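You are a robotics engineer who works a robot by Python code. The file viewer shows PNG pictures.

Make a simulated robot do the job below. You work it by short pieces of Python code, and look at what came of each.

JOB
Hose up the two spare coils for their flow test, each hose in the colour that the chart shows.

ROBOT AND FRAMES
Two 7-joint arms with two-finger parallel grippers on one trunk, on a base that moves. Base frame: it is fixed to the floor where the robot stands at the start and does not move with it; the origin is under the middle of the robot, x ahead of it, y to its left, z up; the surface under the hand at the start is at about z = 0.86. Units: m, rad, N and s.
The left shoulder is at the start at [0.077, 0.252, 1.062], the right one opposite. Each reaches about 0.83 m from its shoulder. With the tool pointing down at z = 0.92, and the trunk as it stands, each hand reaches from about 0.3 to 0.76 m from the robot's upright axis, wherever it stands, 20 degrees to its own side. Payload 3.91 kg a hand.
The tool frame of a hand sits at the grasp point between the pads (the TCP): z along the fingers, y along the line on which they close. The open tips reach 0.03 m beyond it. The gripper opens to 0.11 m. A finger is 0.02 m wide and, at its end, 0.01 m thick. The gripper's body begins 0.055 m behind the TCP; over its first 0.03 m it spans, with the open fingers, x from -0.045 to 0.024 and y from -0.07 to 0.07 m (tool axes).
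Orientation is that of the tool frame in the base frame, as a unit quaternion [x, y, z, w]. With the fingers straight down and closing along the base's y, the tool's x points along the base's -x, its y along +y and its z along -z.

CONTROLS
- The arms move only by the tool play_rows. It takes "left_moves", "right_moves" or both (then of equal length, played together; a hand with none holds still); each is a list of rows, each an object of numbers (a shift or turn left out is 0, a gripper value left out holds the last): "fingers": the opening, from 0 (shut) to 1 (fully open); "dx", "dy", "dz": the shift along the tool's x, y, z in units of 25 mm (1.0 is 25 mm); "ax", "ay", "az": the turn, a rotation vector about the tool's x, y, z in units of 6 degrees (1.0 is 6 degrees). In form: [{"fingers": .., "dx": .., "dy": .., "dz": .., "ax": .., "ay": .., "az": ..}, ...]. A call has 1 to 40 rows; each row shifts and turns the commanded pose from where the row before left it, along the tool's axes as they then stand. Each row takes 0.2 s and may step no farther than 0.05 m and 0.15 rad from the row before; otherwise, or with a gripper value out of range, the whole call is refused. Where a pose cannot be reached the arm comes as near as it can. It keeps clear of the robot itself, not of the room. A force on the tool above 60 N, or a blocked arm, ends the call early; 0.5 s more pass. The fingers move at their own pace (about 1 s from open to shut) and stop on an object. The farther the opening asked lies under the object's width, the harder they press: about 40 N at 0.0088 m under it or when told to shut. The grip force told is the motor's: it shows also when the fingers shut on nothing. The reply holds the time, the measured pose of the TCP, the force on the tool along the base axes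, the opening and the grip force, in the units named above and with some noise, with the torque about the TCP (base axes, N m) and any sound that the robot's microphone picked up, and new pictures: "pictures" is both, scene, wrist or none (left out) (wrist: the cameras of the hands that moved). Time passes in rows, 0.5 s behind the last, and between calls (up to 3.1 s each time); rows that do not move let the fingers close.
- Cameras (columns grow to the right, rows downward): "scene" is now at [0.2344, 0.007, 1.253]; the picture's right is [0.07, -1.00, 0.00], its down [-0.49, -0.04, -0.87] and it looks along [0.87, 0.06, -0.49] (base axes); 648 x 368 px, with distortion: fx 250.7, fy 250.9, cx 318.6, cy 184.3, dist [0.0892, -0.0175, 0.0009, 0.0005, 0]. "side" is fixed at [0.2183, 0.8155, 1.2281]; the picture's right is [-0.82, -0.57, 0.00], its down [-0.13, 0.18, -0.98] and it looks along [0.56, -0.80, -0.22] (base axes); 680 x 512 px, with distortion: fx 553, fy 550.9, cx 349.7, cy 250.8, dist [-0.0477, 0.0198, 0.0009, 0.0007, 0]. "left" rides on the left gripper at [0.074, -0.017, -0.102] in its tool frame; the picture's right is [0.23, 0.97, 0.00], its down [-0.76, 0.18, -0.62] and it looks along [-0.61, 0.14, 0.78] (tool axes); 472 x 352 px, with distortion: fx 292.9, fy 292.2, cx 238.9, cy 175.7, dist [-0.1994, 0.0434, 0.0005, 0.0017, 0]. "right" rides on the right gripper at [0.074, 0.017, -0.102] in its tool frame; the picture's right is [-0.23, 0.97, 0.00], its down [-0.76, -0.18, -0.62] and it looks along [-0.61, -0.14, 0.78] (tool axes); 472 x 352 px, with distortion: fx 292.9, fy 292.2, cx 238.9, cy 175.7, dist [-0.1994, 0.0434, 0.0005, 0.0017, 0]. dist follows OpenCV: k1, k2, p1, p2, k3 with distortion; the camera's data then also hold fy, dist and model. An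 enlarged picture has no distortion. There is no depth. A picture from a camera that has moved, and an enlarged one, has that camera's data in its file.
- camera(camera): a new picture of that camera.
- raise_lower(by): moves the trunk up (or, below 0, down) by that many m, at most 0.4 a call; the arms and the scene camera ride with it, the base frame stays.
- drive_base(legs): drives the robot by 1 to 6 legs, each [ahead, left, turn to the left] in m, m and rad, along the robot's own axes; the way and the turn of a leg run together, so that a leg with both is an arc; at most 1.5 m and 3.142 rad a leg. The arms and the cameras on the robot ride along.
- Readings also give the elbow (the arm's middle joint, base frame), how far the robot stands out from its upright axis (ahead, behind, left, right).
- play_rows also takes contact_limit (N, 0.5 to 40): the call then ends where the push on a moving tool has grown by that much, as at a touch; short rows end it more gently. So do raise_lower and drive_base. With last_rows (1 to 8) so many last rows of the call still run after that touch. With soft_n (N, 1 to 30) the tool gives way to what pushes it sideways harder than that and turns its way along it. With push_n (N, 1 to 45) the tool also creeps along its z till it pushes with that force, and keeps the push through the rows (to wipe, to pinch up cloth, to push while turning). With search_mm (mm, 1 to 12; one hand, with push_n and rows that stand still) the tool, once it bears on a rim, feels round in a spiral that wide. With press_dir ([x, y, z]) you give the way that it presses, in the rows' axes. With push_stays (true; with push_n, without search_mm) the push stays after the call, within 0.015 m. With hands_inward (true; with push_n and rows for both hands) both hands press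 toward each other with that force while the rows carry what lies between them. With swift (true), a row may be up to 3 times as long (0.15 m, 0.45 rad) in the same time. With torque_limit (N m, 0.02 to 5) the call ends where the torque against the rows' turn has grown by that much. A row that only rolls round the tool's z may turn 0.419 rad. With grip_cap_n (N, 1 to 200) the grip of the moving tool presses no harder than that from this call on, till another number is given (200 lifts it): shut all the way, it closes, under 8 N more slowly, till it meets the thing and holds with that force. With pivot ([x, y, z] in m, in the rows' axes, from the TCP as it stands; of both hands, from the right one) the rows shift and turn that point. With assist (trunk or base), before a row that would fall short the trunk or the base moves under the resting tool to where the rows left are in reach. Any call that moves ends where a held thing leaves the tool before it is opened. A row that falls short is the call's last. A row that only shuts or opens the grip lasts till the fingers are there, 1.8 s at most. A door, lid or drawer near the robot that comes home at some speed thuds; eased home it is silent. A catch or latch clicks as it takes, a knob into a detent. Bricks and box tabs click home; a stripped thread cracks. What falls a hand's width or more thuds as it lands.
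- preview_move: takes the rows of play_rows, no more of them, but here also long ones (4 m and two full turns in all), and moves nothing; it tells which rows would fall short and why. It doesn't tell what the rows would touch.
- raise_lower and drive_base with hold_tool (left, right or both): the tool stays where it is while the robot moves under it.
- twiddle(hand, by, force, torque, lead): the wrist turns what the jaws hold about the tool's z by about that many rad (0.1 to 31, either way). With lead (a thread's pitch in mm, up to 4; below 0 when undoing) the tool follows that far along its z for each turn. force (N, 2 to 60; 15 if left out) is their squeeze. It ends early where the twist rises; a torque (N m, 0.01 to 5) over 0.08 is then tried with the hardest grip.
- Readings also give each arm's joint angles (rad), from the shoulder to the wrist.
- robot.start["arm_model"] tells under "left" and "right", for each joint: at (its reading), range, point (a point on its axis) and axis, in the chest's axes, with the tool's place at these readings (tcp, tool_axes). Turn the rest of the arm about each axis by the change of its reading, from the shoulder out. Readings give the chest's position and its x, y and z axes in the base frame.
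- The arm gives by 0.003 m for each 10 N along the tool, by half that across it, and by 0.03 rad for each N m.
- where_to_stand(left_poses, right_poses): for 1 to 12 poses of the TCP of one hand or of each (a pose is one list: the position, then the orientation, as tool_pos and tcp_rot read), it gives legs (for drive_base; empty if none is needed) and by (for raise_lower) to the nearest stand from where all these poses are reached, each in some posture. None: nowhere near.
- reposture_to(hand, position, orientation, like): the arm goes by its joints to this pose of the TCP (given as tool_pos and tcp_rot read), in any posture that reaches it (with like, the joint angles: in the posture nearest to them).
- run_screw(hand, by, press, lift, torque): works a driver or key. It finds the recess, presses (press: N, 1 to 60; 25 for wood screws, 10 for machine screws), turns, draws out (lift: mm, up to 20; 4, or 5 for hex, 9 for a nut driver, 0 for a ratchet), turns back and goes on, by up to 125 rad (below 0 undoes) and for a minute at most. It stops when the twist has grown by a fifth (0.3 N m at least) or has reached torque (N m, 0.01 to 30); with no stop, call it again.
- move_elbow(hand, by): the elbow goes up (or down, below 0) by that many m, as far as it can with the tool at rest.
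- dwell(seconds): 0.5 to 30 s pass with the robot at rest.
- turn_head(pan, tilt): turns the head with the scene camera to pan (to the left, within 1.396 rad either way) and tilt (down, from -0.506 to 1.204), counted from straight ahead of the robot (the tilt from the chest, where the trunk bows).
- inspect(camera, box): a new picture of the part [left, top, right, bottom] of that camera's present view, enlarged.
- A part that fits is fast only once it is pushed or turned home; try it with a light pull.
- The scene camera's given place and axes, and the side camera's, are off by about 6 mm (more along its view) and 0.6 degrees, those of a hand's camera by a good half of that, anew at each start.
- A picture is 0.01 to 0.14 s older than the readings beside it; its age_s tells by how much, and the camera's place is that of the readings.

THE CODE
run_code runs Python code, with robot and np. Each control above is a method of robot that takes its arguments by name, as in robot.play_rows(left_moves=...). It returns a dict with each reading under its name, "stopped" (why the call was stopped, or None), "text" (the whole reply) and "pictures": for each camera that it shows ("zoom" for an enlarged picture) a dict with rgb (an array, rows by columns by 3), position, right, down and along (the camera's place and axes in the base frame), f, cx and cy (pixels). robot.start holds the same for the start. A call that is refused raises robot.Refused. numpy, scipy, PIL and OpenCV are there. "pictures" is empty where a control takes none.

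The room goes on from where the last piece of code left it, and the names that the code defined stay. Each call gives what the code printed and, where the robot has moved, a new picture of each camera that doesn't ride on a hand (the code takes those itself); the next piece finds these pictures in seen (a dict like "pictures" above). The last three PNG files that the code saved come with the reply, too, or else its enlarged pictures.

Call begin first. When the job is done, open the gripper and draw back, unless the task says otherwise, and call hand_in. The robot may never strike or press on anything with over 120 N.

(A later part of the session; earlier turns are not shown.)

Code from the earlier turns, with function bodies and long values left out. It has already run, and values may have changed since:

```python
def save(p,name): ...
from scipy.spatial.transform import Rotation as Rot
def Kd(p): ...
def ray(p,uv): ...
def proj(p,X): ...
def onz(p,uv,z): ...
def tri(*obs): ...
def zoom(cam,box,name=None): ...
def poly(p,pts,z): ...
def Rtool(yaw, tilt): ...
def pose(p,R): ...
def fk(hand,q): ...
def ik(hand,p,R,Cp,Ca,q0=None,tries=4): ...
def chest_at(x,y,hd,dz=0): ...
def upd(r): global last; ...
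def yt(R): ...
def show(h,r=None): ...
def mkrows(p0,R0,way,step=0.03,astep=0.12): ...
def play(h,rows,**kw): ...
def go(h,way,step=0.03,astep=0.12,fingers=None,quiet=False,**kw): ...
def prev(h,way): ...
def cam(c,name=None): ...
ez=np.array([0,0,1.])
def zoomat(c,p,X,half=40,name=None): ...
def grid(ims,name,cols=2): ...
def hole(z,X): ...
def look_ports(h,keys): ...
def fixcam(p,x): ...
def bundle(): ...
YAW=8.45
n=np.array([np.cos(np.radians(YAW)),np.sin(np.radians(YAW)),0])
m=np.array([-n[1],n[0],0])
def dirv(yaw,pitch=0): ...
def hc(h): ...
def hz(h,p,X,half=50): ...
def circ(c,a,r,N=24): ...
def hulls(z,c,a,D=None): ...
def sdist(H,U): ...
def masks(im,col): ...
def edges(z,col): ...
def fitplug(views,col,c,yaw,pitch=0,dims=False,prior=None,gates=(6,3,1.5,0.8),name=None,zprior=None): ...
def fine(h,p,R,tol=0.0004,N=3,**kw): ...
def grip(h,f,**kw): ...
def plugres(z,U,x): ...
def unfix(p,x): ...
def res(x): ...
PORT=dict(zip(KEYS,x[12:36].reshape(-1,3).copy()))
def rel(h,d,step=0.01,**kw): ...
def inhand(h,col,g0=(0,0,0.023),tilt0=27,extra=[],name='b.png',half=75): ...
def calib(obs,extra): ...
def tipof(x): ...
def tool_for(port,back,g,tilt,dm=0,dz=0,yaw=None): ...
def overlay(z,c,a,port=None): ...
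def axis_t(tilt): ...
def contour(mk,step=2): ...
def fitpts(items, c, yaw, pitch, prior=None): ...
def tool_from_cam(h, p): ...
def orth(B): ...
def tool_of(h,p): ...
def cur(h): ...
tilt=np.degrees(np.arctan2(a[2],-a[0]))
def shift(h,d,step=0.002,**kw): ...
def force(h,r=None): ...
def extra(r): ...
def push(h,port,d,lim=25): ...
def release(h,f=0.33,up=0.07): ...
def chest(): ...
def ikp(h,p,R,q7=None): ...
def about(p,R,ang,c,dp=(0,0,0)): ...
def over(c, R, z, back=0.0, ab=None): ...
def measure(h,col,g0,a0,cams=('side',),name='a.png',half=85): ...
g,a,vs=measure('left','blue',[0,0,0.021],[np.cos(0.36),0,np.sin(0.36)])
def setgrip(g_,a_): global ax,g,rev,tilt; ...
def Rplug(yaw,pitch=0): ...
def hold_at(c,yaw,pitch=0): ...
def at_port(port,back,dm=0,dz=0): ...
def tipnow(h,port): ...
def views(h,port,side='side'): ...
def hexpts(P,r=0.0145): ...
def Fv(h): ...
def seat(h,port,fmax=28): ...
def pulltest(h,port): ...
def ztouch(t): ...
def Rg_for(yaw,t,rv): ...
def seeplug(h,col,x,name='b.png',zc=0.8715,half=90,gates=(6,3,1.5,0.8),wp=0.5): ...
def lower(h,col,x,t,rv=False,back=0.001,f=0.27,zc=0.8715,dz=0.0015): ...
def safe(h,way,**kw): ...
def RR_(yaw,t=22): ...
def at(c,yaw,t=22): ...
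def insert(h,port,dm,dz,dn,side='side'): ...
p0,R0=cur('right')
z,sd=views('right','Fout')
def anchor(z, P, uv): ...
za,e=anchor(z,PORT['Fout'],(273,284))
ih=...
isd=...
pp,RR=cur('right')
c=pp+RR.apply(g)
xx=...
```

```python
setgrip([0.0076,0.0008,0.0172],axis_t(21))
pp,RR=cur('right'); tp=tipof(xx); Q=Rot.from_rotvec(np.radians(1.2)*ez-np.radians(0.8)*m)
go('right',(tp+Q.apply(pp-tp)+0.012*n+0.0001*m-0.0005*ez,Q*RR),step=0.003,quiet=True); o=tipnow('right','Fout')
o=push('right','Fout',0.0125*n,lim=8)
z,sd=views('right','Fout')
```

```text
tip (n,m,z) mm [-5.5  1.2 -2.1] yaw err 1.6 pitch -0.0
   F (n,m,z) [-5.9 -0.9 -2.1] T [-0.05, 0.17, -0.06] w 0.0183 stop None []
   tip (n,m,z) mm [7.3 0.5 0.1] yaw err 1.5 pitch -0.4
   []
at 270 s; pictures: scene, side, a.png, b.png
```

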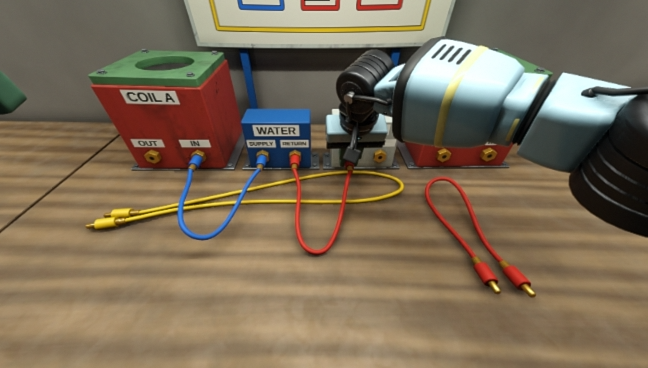

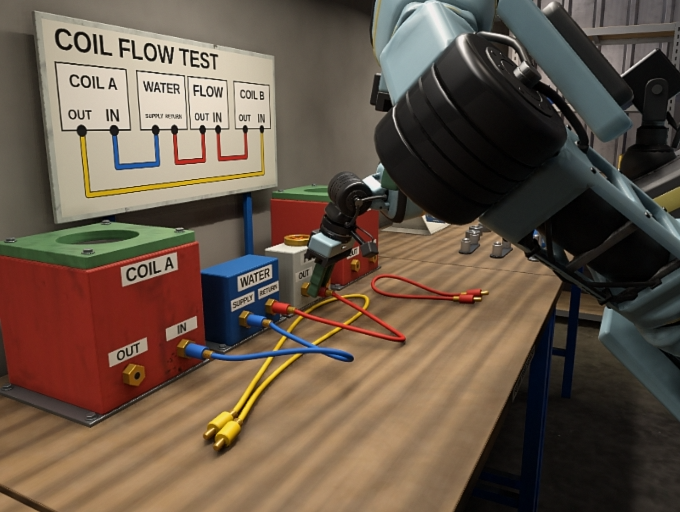

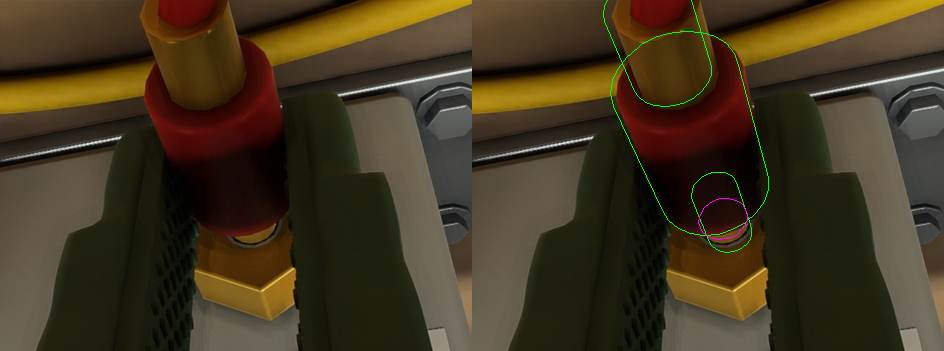

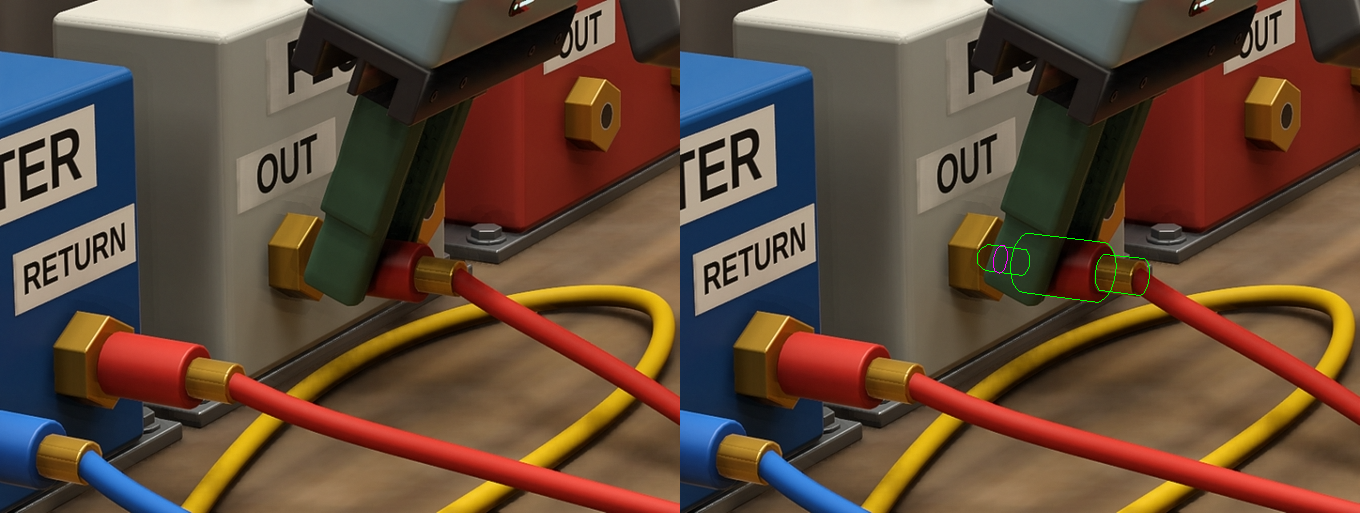

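```python
o=push('right','Fout',0.002*n-0.0002*ez,lim=6)
o=push('right','Fout',-0.0012*n)
play('right',[dict(fingers=0.215),{}])
shift('right',-0.009*n,step=0.003)
z=hz('right',hc('right'),PORT['Fout']-0.02*n,80); save(z,'c.png')
grip('right',0.0); force('right')
setgrip(g+0.009*ax,ax); tipnow('right','Fout')
z,sd=views('right','Fout')
```

```text
F (n,m,z) [-4.  -2.5 -4. ] T [-0.09, 0.18, -0.11] w 0.0182 stop None []
   tip (n,m,z) mm [9.7 1.5 0.8] yaw err 1.6 pitch -0.4
   []
   F (n,m,z) [-0.8 -1.9 -2.5] T [-0.05, 0.06, -0.06] w 0.0182 stop None []
   tip (n,m,z) mm [8.5 0.9 0.8] yaw err 1.4 pitch -0.1
   []
right t 275.1 p [0.8746, -0.0257, 0.9277] ytr (9.81, 20.93, 0.05) F [0.6, -1.2, -0.1] T [0.01, 0.02, -0.07] w 0.0187 40.0 q [2.318, 0.195, -1.761, 1.096, -1.621, 1.279, -2.251] stop None
    ["right joints allow a turn about the tool's z of: [5.236, -0.698]"]
   F (n,m,z) [-0.  -0.7  0. ] T [0.01, 0.02, -0.07] w 0.0187 stop None []
   tip (n,m,z) mm [9.8 0.8 0.2] yaw err 1.3 pitch -0.2
at 275 s; pictures: scene, side, c.png, a.png, b.png
```

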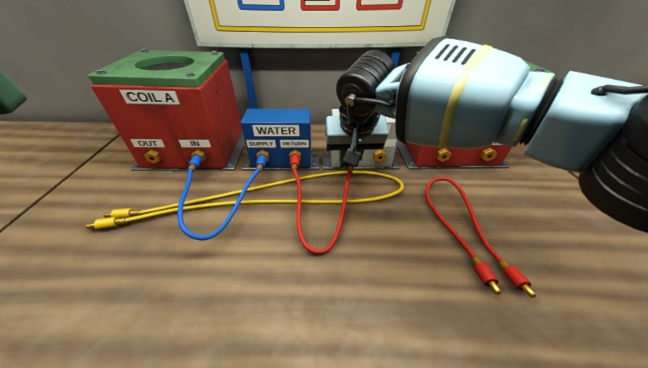

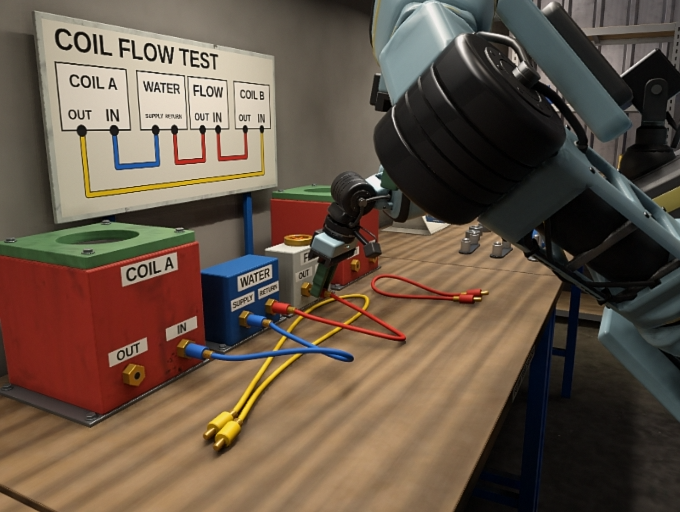

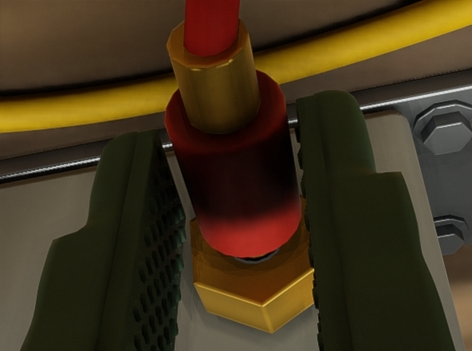

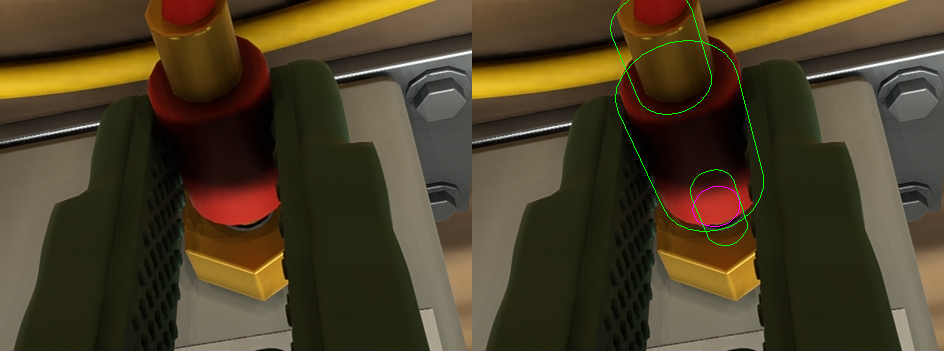

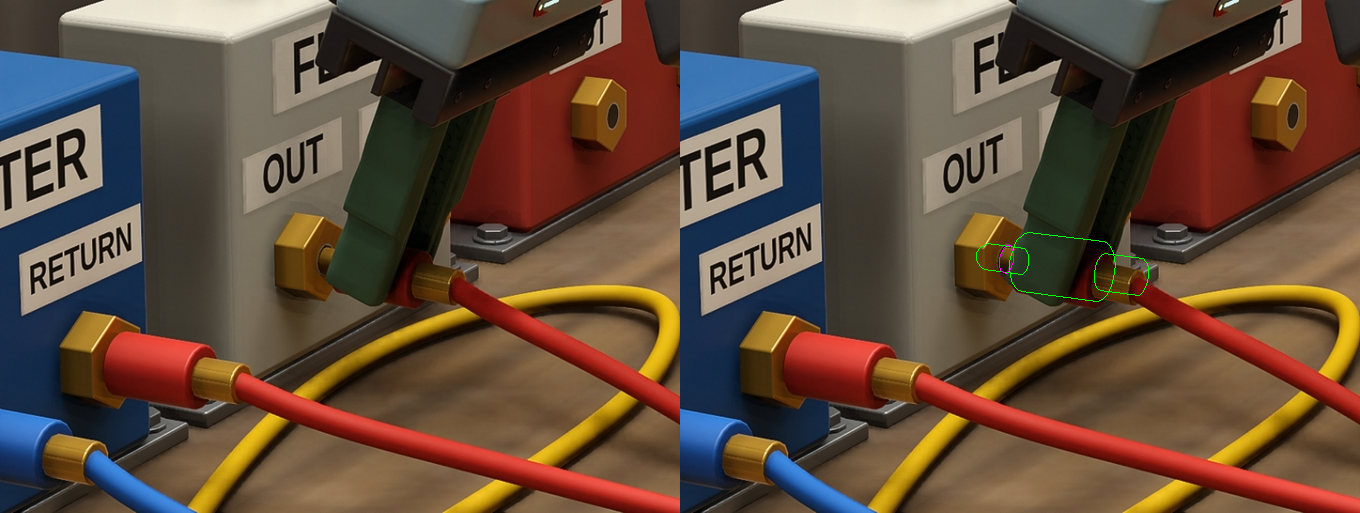

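```python
pp,RR=cur('right'); P0=PORT['Fout']+0.002*n; Q=Rot.from_rotvec(np.radians(3.7)*m-np.radians(0.6)*ez)
c_=pp+RR.apply(g)-0.0017*ez
go('right',(P0+Q.apply(pp-P0),Q*RR),astep=0.02,quiet=True)
setgrip(RR.inv().apply(c_-pp),axis_t(tilt-3.7))
upd(robot.dwell(seconds=0.5)); force('right'); tipnow('right','Fout')
ok=seat('right','Fout'); print(ok)
if ok: ok=pulltest('right','Fout')
z,sd=views('right','Fout')
```

```text
F (n,m,z) [ 0.2 -2.8 -1.9] T [-0.08, 0.02, -0.06] w 0.0183 stop None []
   tip (n,m,z) mm [ 8.9 -0.   1.4] yaw err 0.6 pitch -0.1
   F (n,m,z) [-4.6 -3.7 -1.6] T [-0.12, 0.13, -0.13] w 0.0183 stop None []
   tip (n,m,z) mm [10.2  1.3 -0. ] yaw err 0.5 pitch -0.3
   []
   F (n,m,z) [-8.7 -2.9 -0.1] T [-0.09, 0.2, -0.11] w 0.0183 stop None []
   tip (n,m,z) mm [11.3  1.7 -0.1] yaw err 0.7 pitch -0.5
   []
   F (n,m,z) [-12.1  -5.1  -1.1] T [-0.18, 0.3, -0.17] w 0.0183 stop None []
   tip (n,m,z) mm [11.5  0.1 -0. ] yaw err 0.5 pitch -0.7
   []
   F (n,m,z) [-16.5  -3.7  -1.3] T [-0.13, 0.42, -0.17] w 0.0183 stop None []
   tip (n,m,z) mm [12.9  1.   0.1] yaw err 0.6 pitch -1.1
   []
   F (n,m,z) [-12.7  -3.6  -0.8] T [-0.11, 0.32, -0.08] w 0.0183 stop None ['heard: snap']
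   tip (n,m,z) mm [15.9  0.9  0.7] yaw err 0.7 pitch -0.8
   ['heard: snap']
True
   tip (n,m,z) mm [15.9  0.9  0.7] yaw err 0.7 pitch -0.8
   F (n,m,z) [-6.6  0.1  0.2] T [-0.03, 0.1, -0.06] w 0.0183 stop None []
   tip (n,m,z) mm [16.6  1.4  1.1] yaw err 0.9 pitch -0.5
   []
   F (n,m,z) [-0.   1.  -0.2] T [0.04, 0.01, 0.01] w 0.0183 stop None []
   tip (n,m,z) mm [15.9 -0.2 -0.2] yaw err 1.0 pitch -0.1
   []
   F (n,m,z) [ 5.   3.7 -0.6] T [0.1, -0.1, 0.07] w 0.0183 stop None []
   tip (n,m,z) mm [16.6  0.4 -0.2] yaw err 1.0 pitch 0.3
   []
   F (n,m,z) [ 2.7  2.8 -0.7] T [0.05, -0.05, 0.08] w 0.0183 stop None []
   tip (n,m,z) mm [16.6  0.4 -0.3] yaw err 1.0 pitch 0.2
   []
pull test ok: True
at 288 s; pictures: scene, side, a.png, b.png
```

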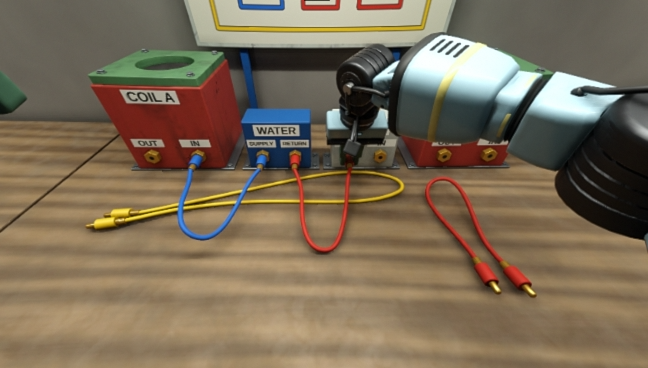

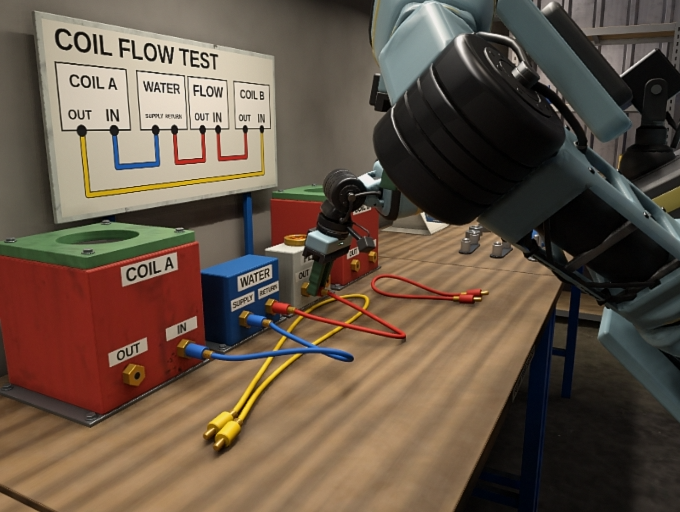

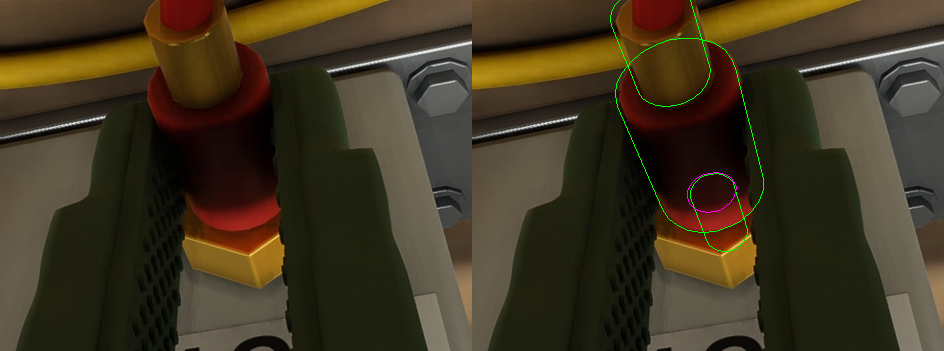

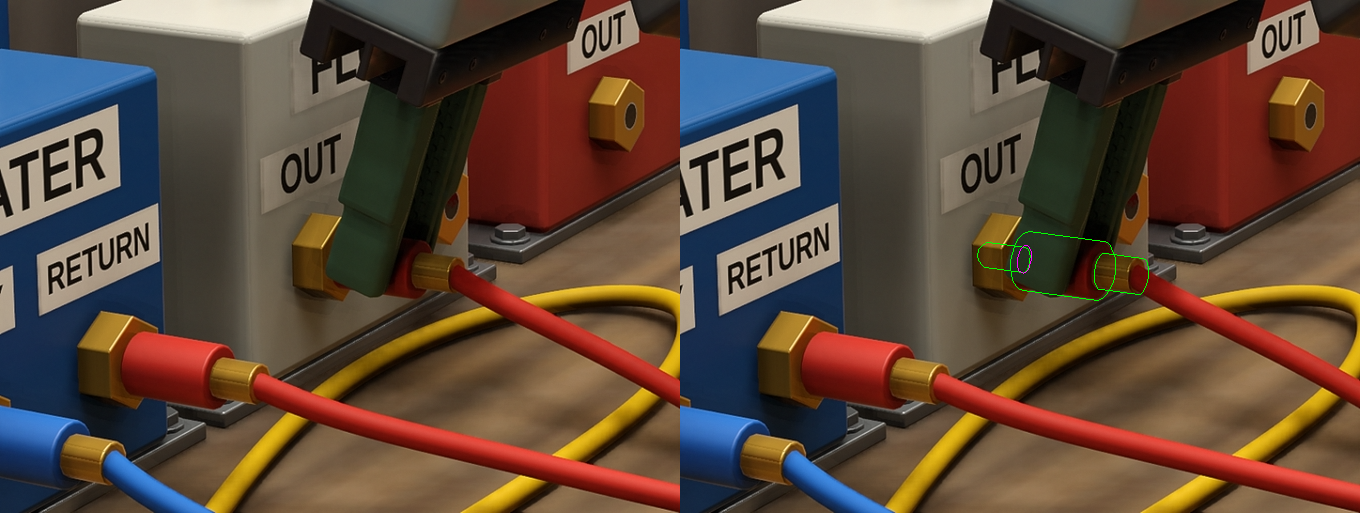

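```python
release('right')
safe('right',[(np.array([0.74,-0.15,1.05]),Rtool(-50,15)),(np.array([0.70,-0.28,1.02]),Rtool(-120,20))])
c4=np.array([0.657,-0.283,0.872]); x4=np.r_[c4,-165,8]
R=Rtool(-165,30)
safe('right',[(c4-R.apply([0,0,0.021])+[0,0,0.06],R)],fingers=0.26)
x4=seeplug('right','red',x4,zc=0.8725,half=100,gates=(8,5,3,1.5,0.8))
p=hc('right'); save(p,'a.png')
```

```text
right t 291.0 p [0.8331, -0.0331, 1.034] ytr (9.24, 17.35, 0.45) F [0.8, 0.2, 0.5] T [0.01, 0.01, -0.02] w 0.0366 0.0 q [2.478, 0.236, -1.658, 1.169, -1.494, 1.499, -2.239] stop None
    ["right joints allow a turn about the tool's z of: [5.236, -0.698]"]
    err [0.0002 0.0002 0.0013] [-0.11 -0.03  0.09]
preview: every row is in reach
right t 295.5 p [0.6991, -0.2811, 1.0209] ytr (-120.2, 20.17, -0.3) F [-0.4, 0.3, 0.8] T [-0.01, -0.01, -0.02] w 0.0366 0.1 q [2.728, 0.75, -1.977, 1.695, -1.169, 1.892, -0.066] stop None
    ["right joints allow a turn about the tool's z of: [3.142, -2.967]"]
    err [-0.0005 -0.0005  0.0019] [-0.05  0.37 -0.04]
preview: every row is in reach
right t 297.4 p [0.6698, -0.2791, 0.9484] ytr (-165.56, 30.17, 0.16) F [0.2, 0.2, 0.3] T [-0.01, 0.0, -0.01] w 0.0286 0.1 q [2.604, 0.782, -2.096, 1.663, -0.944, 1.796, 0.644] stop None
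    ["right joints allow a turn about the tool's z of: [2.443, -3.665]"]
    err [ 0.0015  0.0009 -0.0024] [-0.12  0.18 -0.41]
fit [ 0.6593 -0.2875  0.876 ] yaw -169.9 pitch 10.0 [] [(148, 0.2)]
at 297 s; pictures: scene, side, b.png, a.png
```

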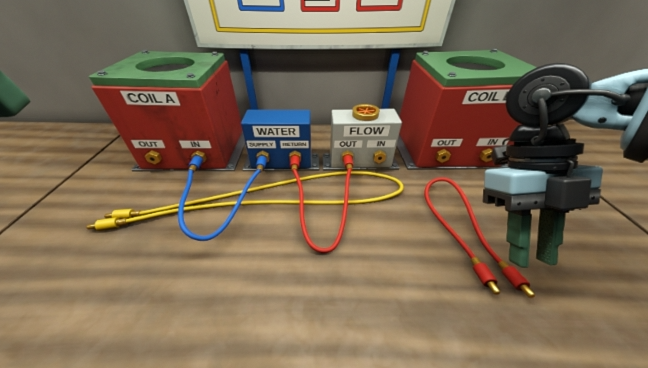

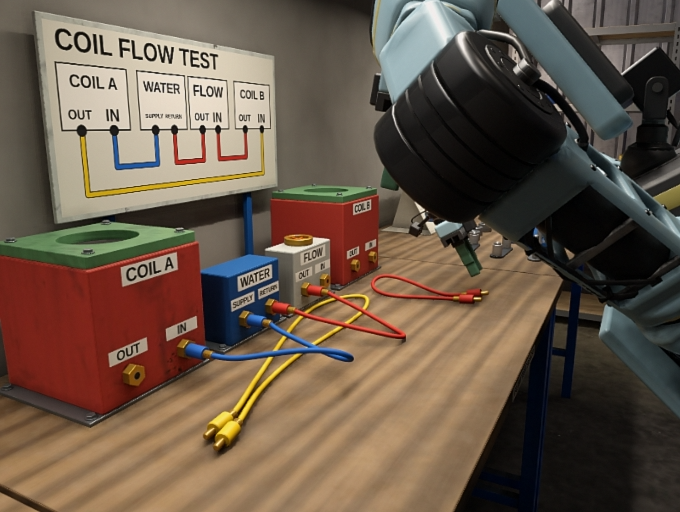

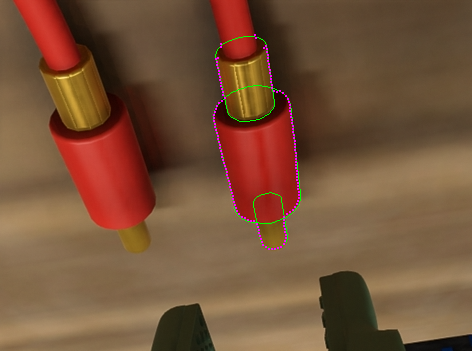

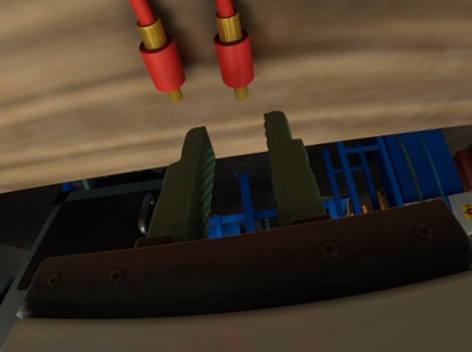

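```python
x4=lower('right','red',x4,31,f=0.255,back=0.002,zc=0.8745)
zoom('side',[425,255,525,330],'c.png')
```

```text
fit [ 0.6575 -0.2884  0.8752] yaw -170.2 pitch 10.3 [] [(165, 0.26)]
right t 300.7 p [0.6716, -0.2856, 0.8916] ytr (-169.97, 30.87, 0.09) F [0.9, 0.0, 0.5] T [0.0, 0.02, -0.01] w 0.0286 0.2 q [2.527, 0.796, -2.152, 1.658, -0.977, 1.684, 0.67] stop None
    ["right joints allow a turn about the tool's z of: [2.443, -3.84]"]
    err [-0.0006  0.0002  0.0003] [-0.07 -0.16  0.16]
fit [ 0.6558 -0.2888  0.8748] yaw -170.3 pitch 11.0 [] [(146, 0.33)]
g [-0.0024  0.0003  0.0227]
at 301 s; pictures: scene, side, b.png, a.png, c.png
```

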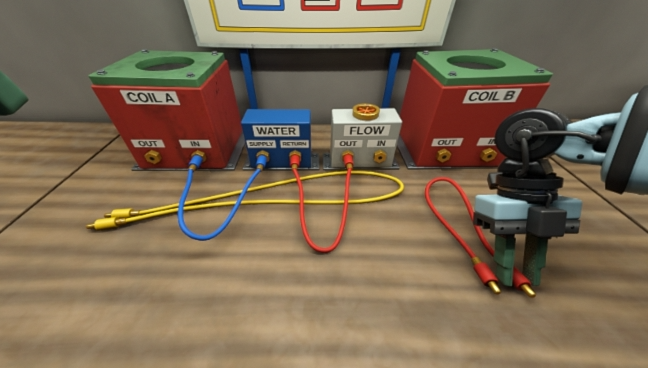

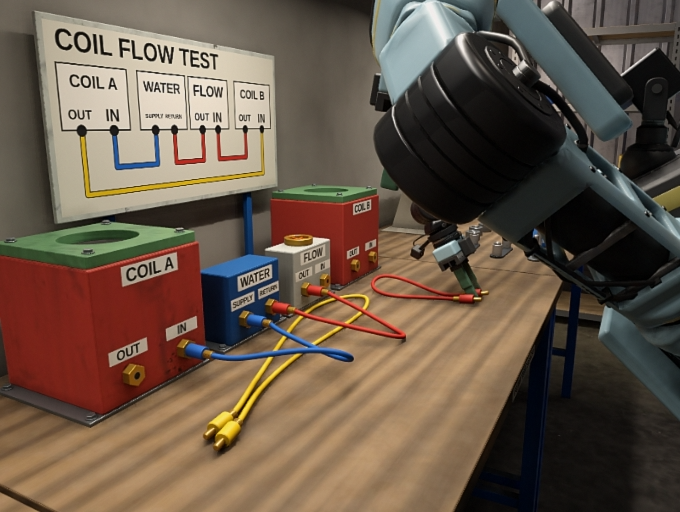

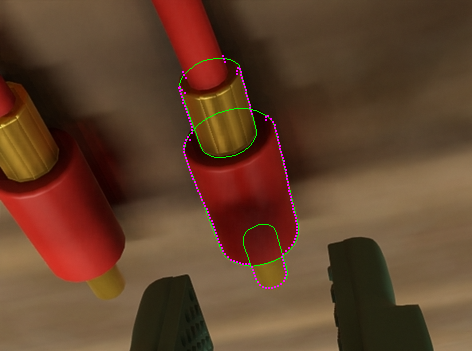

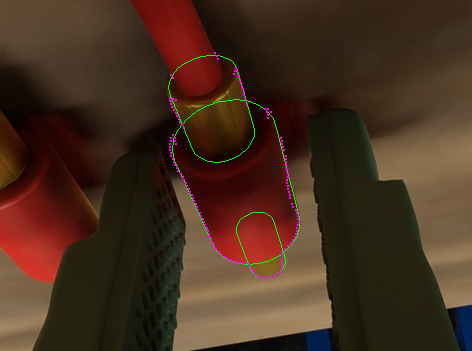

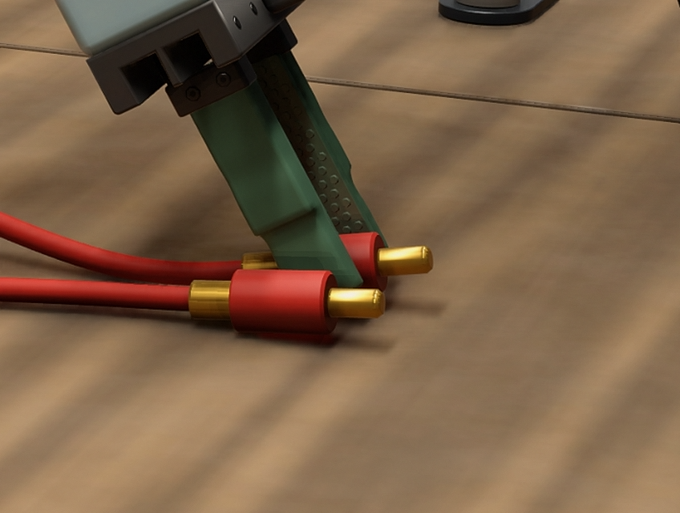

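```python
grip('right',0.0)
setgrip([-0.001,0.0005,0.021],axis_t(21))
p0,R0=cur('right')
go('right',[(p0+[0,0,0.03],R0)],step=0.01,quiet=True)
g_,a_,vs=measure('right','red',g,ax,cams=('side',),name='c.png',half=75)
w1=[hold_at((0.655,-0.29,0.97),-170),hold_at((0.66,-0.295,1.06),-160,-5),hold_at((0.67,-0.30,1.11),-145,-5)]
w2=[hold_at((0.69,-0.30,1.115),-100,-3),hold_at((0.73,-0.29,1.115),-40),hold_at((0.78,-0.27,1.115),25)]
prev('right',w1); prev('right',w1+w2)
```

```text
right t 301.7 p [0.6696, -0.2863, 0.8923] ytr (-169.98, 30.73, 0.1) F [0.2, 0.0, 0.6] T [0.0, 0.01, 0.03] w 0.0184 39.7 q [2.527, 0.798, -2.152, 1.663, -0.977, 1.684, 0.672] stop None
    ["right joints allow a turn about the tool's z of: [2.443, -3.84]"]
fit [ 0.6569 -0.2897  0.9037] yaw -170.2 pitch 12.0 [] [(139, 0.25), (31, 0.36)]
in hand g [-0.0012  0.0007  0.0214] axis [-0.9465 -0.0011  0.3226] tilt 18.8 skew -0.1
preview: every row is in reach
preview: right hand would fall short: row 4, 5 (row 4: joint 1, 6 at its end (1 is at the shoulder); short by 0.006 m and 0.279 rad; another posture of the arm reaches the last pose; with assist the robot looks for a place from which the rows are in reach)
at 303 s; pictures: scene, side, c.png
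```

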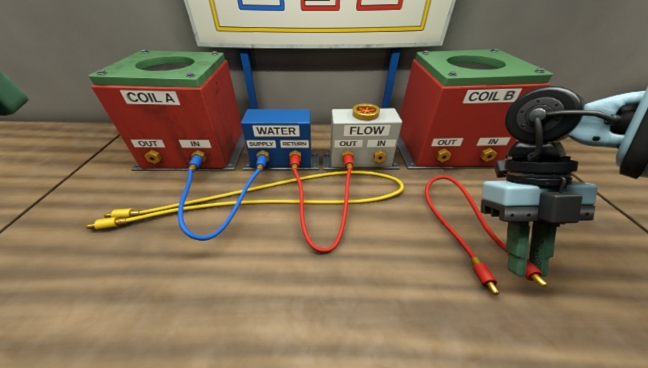

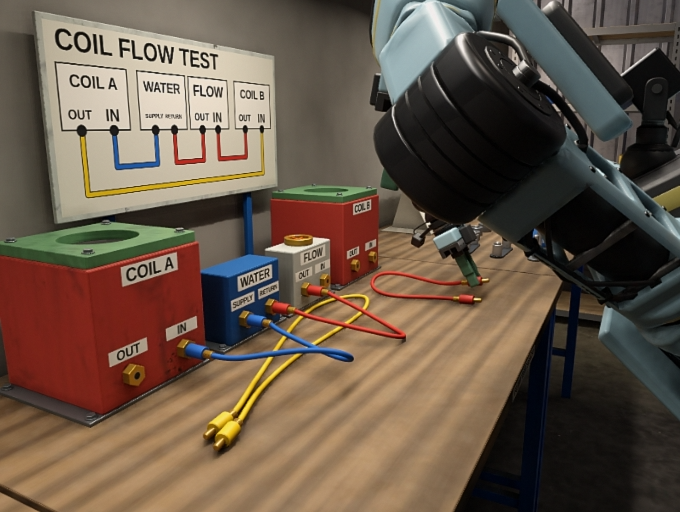

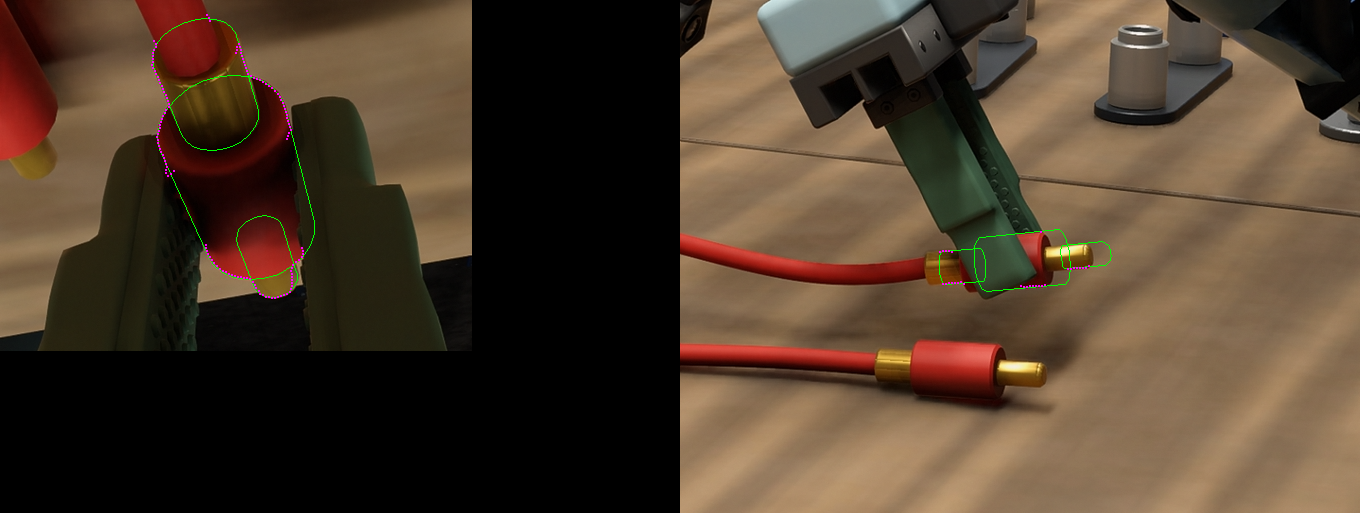

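```python
setgrip([-0.001,0.0007,0.021],axis_t(19.5))
w1=[hold_at((0.655,-0.29,0.97),-170),hold_at((0.66,-0.29,1.06),-160,-8),hold_at((0.67,-0.28,1.10),-145,-14)]
w2=[hold_at((0.69,-0.27,1.10),-100,-19),hold_at((0.73,-0.27,1.105),-40,-12),hold_at((0.78,-0.27,1.115),25)]
t=prev('right',w1+w2)
if 'every row' in t:
    go('right',w1,step=0.012,astep=0.07); robot.dwell(seconds=1)
    zoom('side',[380,220,540,340],'a.png')
```

```text
preview: every row is in reach
right t 307.2 p [0.6751, -0.2779, 1.1222] ytr (-145.17, 5.26, -0.09) F [-0.5, 0.5, -0.7] T [-0.08, 0.0, -0.01] w 0.0184 39.3 q [2.887, 0.85, -1.834, 1.686, -1.014, 1.909, 0.372] stop None
    ["right joints allow a turn about the tool's z of: [2.618, -3.316]"]
    err [-0.0001  0.0015  0.0006] [ 0.09 -0.09 -0.04]
at 309 s; pictures: scene, side, a.png
```

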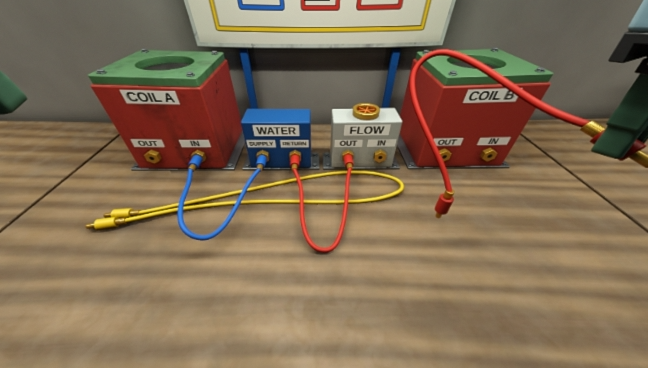

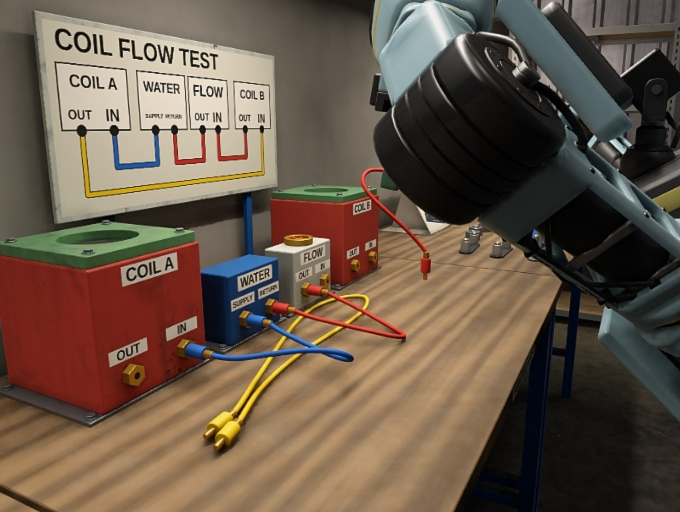

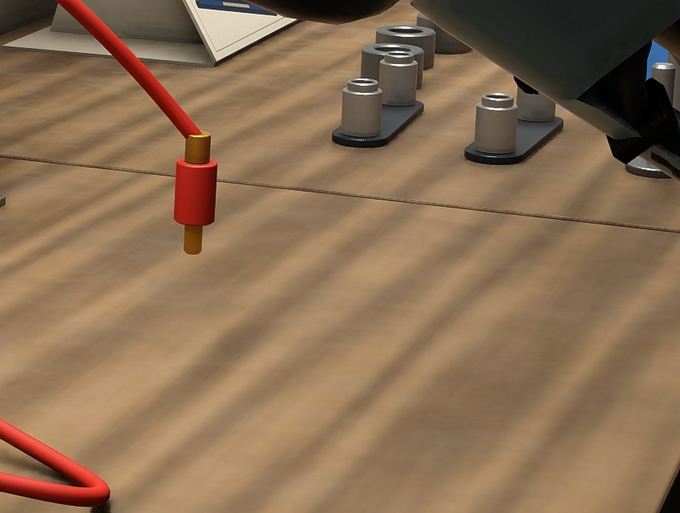

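```python
def W(nn,mm,z): return nn*n+mm*m+z*ez
safe('right',[hold_at((0.69,-0.27,1.10),-100,-19),hold_at((0.74,-0.28,1.10),-40,-12),hold_at(W(0.82,-0.41,1.10),YAW,-3)],step=0.012,astep=0.07)
robot.dwell(seconds=1.5)
ps=hc('scene'); save(ps,'a.png'); sd=hc('side'); 
zoom('side',[330,200,490,320],'b.png')
```

```text
preview: every row is in reach
right t 318.3 p [0.8654, -0.2886, 1.1194] ytr (8.13, 16.49, 0.1) F [0.7, -0.4, -1.2] T [0.05, -0.08, -0.04] w 0.0184 40.0 q [2.566, 0.668, -1.564, 1.121, -1.508, 1.702, -2.695] stop None
    ["right joints allow a turn about the tool's z of: [5.76, -0.175]"]
    err [ 0.0003 -0.0025 -0.0001] [ 0.09 -0.21 -0.29]
at 320 s; pictures: scene, side, a.png, b.png
```

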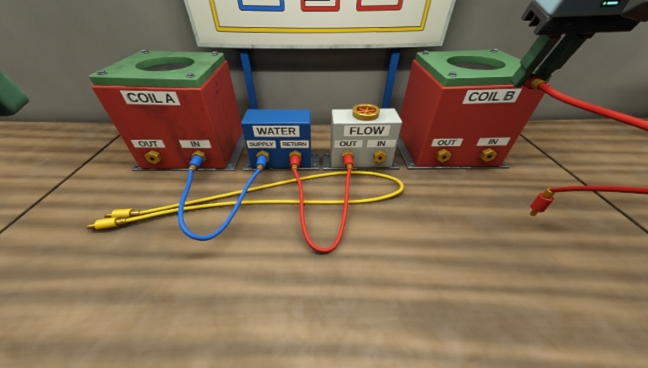

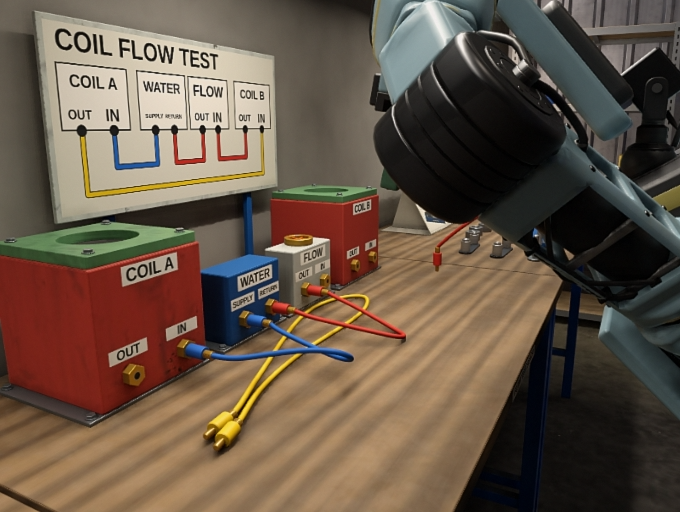

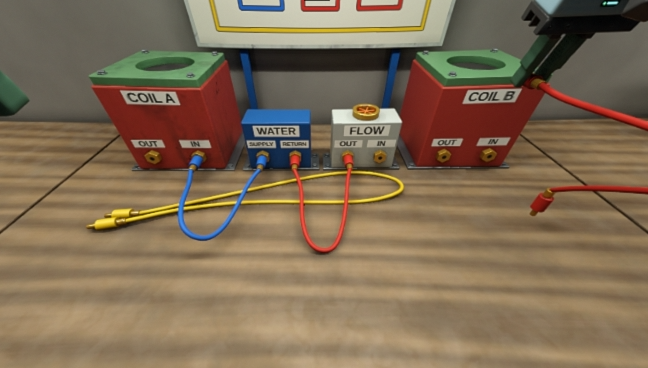

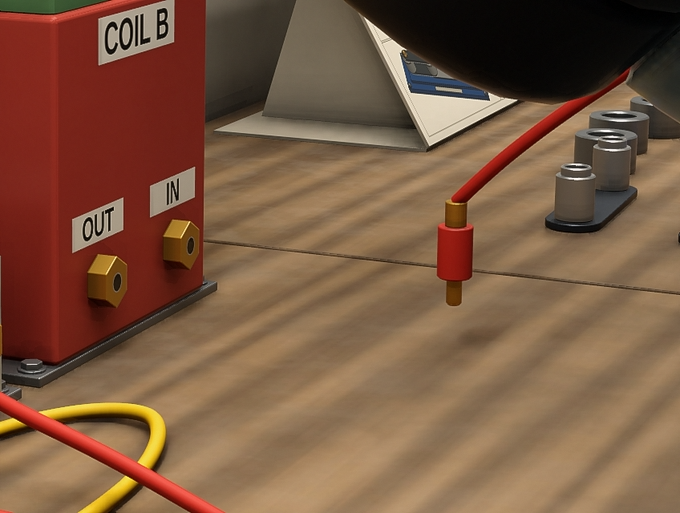

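```python
t_=tri((ps,(532,214)),(sd,(436.5,271)))[0]; print(t_@n,t_@m,t_[2])
safe('right',[hold_at(W(0.82,-0.41,1.078),YAW,-3),hold_at(W(0.805,-0.36,1.0),YAW,0),hold_at(W(0.80,-0.31,0.94),YAW,0)],step=0.01)
```

```text
0.7271196971777447 -0.4707650448339232 0.8926377461679385
preview: every row is in reach
right t 324.7 p [0.8294, -0.1914, 0.9586] ytr (8.64, 19.18, 0.17) F [0.3, 0.5, -0.9] T [0.07, -0.07, -0.02] w 0.0184 40.0 q [2.361, 0.7, -1.67, 1.581, -1.649, 1.398, -2.267] stop None
    ["right joints allow a turn about the tool's z of: [5.236, -0.698]"]
    err [ 0.0003 -0.0004  0.0004] [0.04 0.32 0.14]
at 325 s; pictures: scene, side
```

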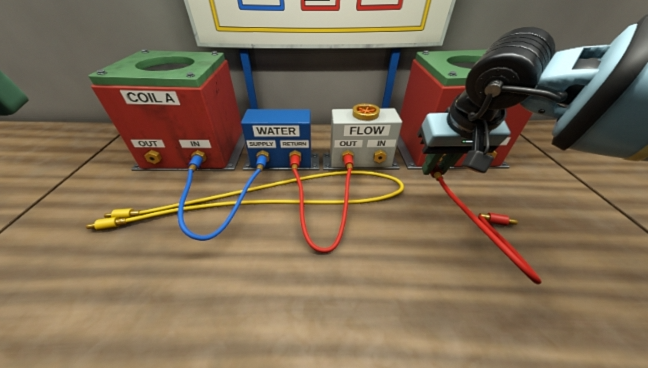

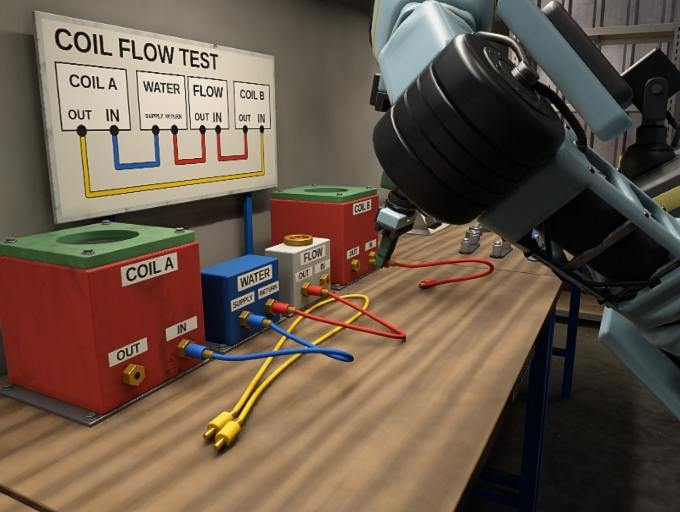

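```python
safe('right',[hold_at(W(0.838,-0.31,0.925),YAW,0),at_port('Fin',0.02,dz=0.003)],step=0.008)
go('right',at_port('Fin',0.014),step=0.004,quiet=True); tipnow('right','Fin')
z,sd=views('right','Fin')
```

```text
preview: every row is in reach
right t 328.5 p [0.8571, -0.1036, 0.9312] ytr (8.65, 19.53, 0.26) F [0.9, 0.0, -0.6] T [0.03, -0.05, -0.03] w 0.0184 39.7 q [2.288, 0.445, -1.667, 1.36, -1.698, 1.356, -2.22] stop None
    ["right joints allow a turn about the tool's z of: [5.236, -0.698]"]
    err [0.0008 0.0012 0.0005] [ 0.27 -0.17  0.13]
   tip (n,m,z) mm [-13.2   1.1   0.6] yaw err 0.2 pitch 0.2
at 330 s; pictures: scene, side, a.png, b.png
```

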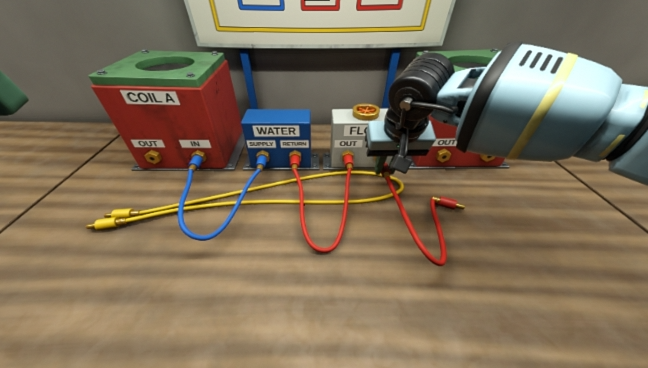

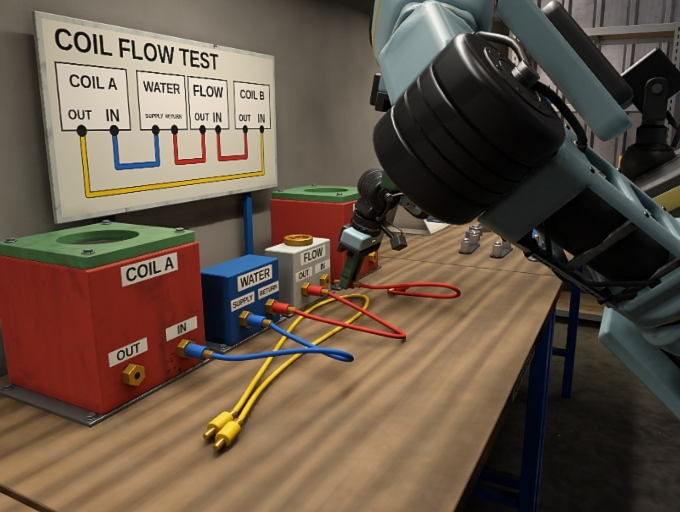

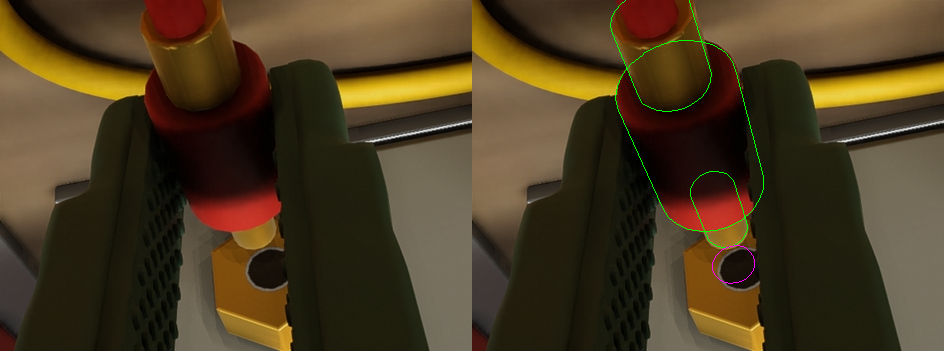

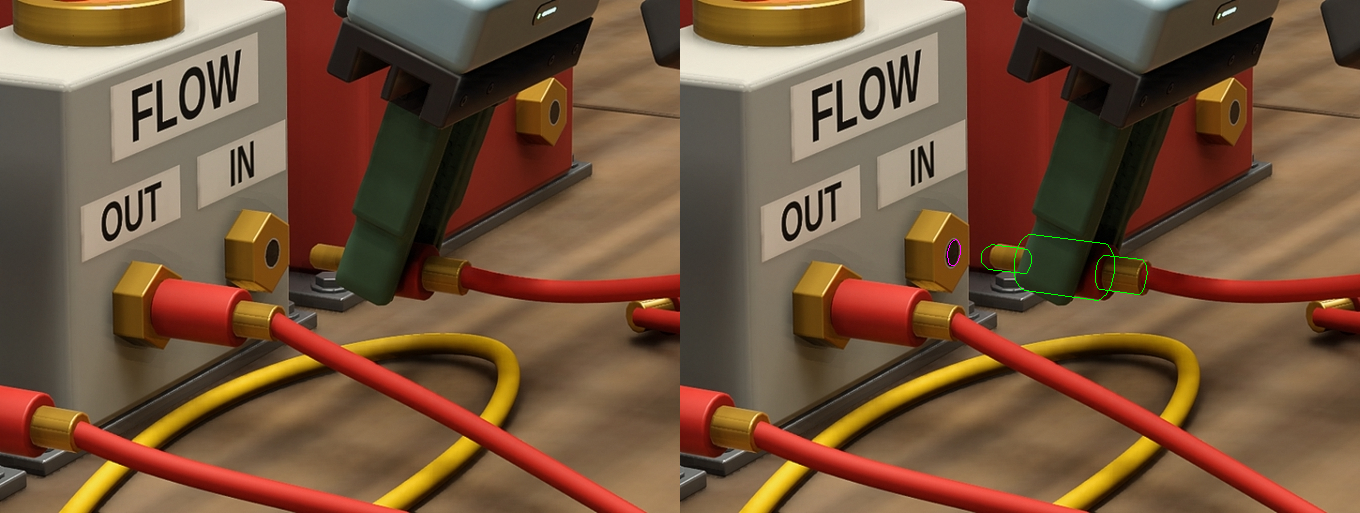

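```python
def refit(h,port,z,holeuv,isd):
    pp,RR=cur(h); c=pp+RR.apply(g); a=RR.apply(ax)
    Hs=hulls(z,c,a); za,e=anchor(z,PORT[port],holeuv)
    ih=[(za,i,Hs[i][::max(1,len(Hs[i])//6)]) for i in range(3)]
    for items in (ih,ih+isd):
        xx=fitpts(items,c+e,YAW,0); t=tipof(xx)-PORT[port]; print('tip rel port',np.round([t@n,t@m,t[2]],4))
    return xx,za
xx,za=refit('right','Fin',z,(269,269),[(sd,1,[(310,256),(318,244),(335,246),(320,269)]),(sd,2,[(440,257),(462,260),(440,292),(460,294),(423,274)])])
grid([overlay(za,xx[:3],dirv(*xx[3:]),PORT['Fin']),overlay(sd,xx[:3],dirv(*xx[3:]),PORT['Fin'])],'a.png')
```

```text
anchor shift [-0.0006 -0.0016 -0.0011]
[ 0.8691 -0.1021  0.9082  8.6826  0.224 ] [-0. -0. -0. -0. -0. -0. -0. -0. -0. -0. -0.  0.  0.  0. -0. -0. -0. -0. -0. -0. -0.]
tip rel port [-0.0142 -0.0003 -0.0005]
[ 0.868  -0.1021  0.9091  8.5016  0.3569] [-0.  -0.1 -0.2 -0.1 -0.2 -0.2 -0.2  0.1 -0.2 -0.2 -0.1  0.   0.1  0.1 -0.   0.1  0.1  0.  -0.3 -0.3 -0.2 -0.7  0.2  0.3 -0.1 -0.3 -0.3  0.2 -0.1
 -0.3]
tip rel port [-0.0153 -0.0002  0.0005]
at 330 s; pictures: a.png
```

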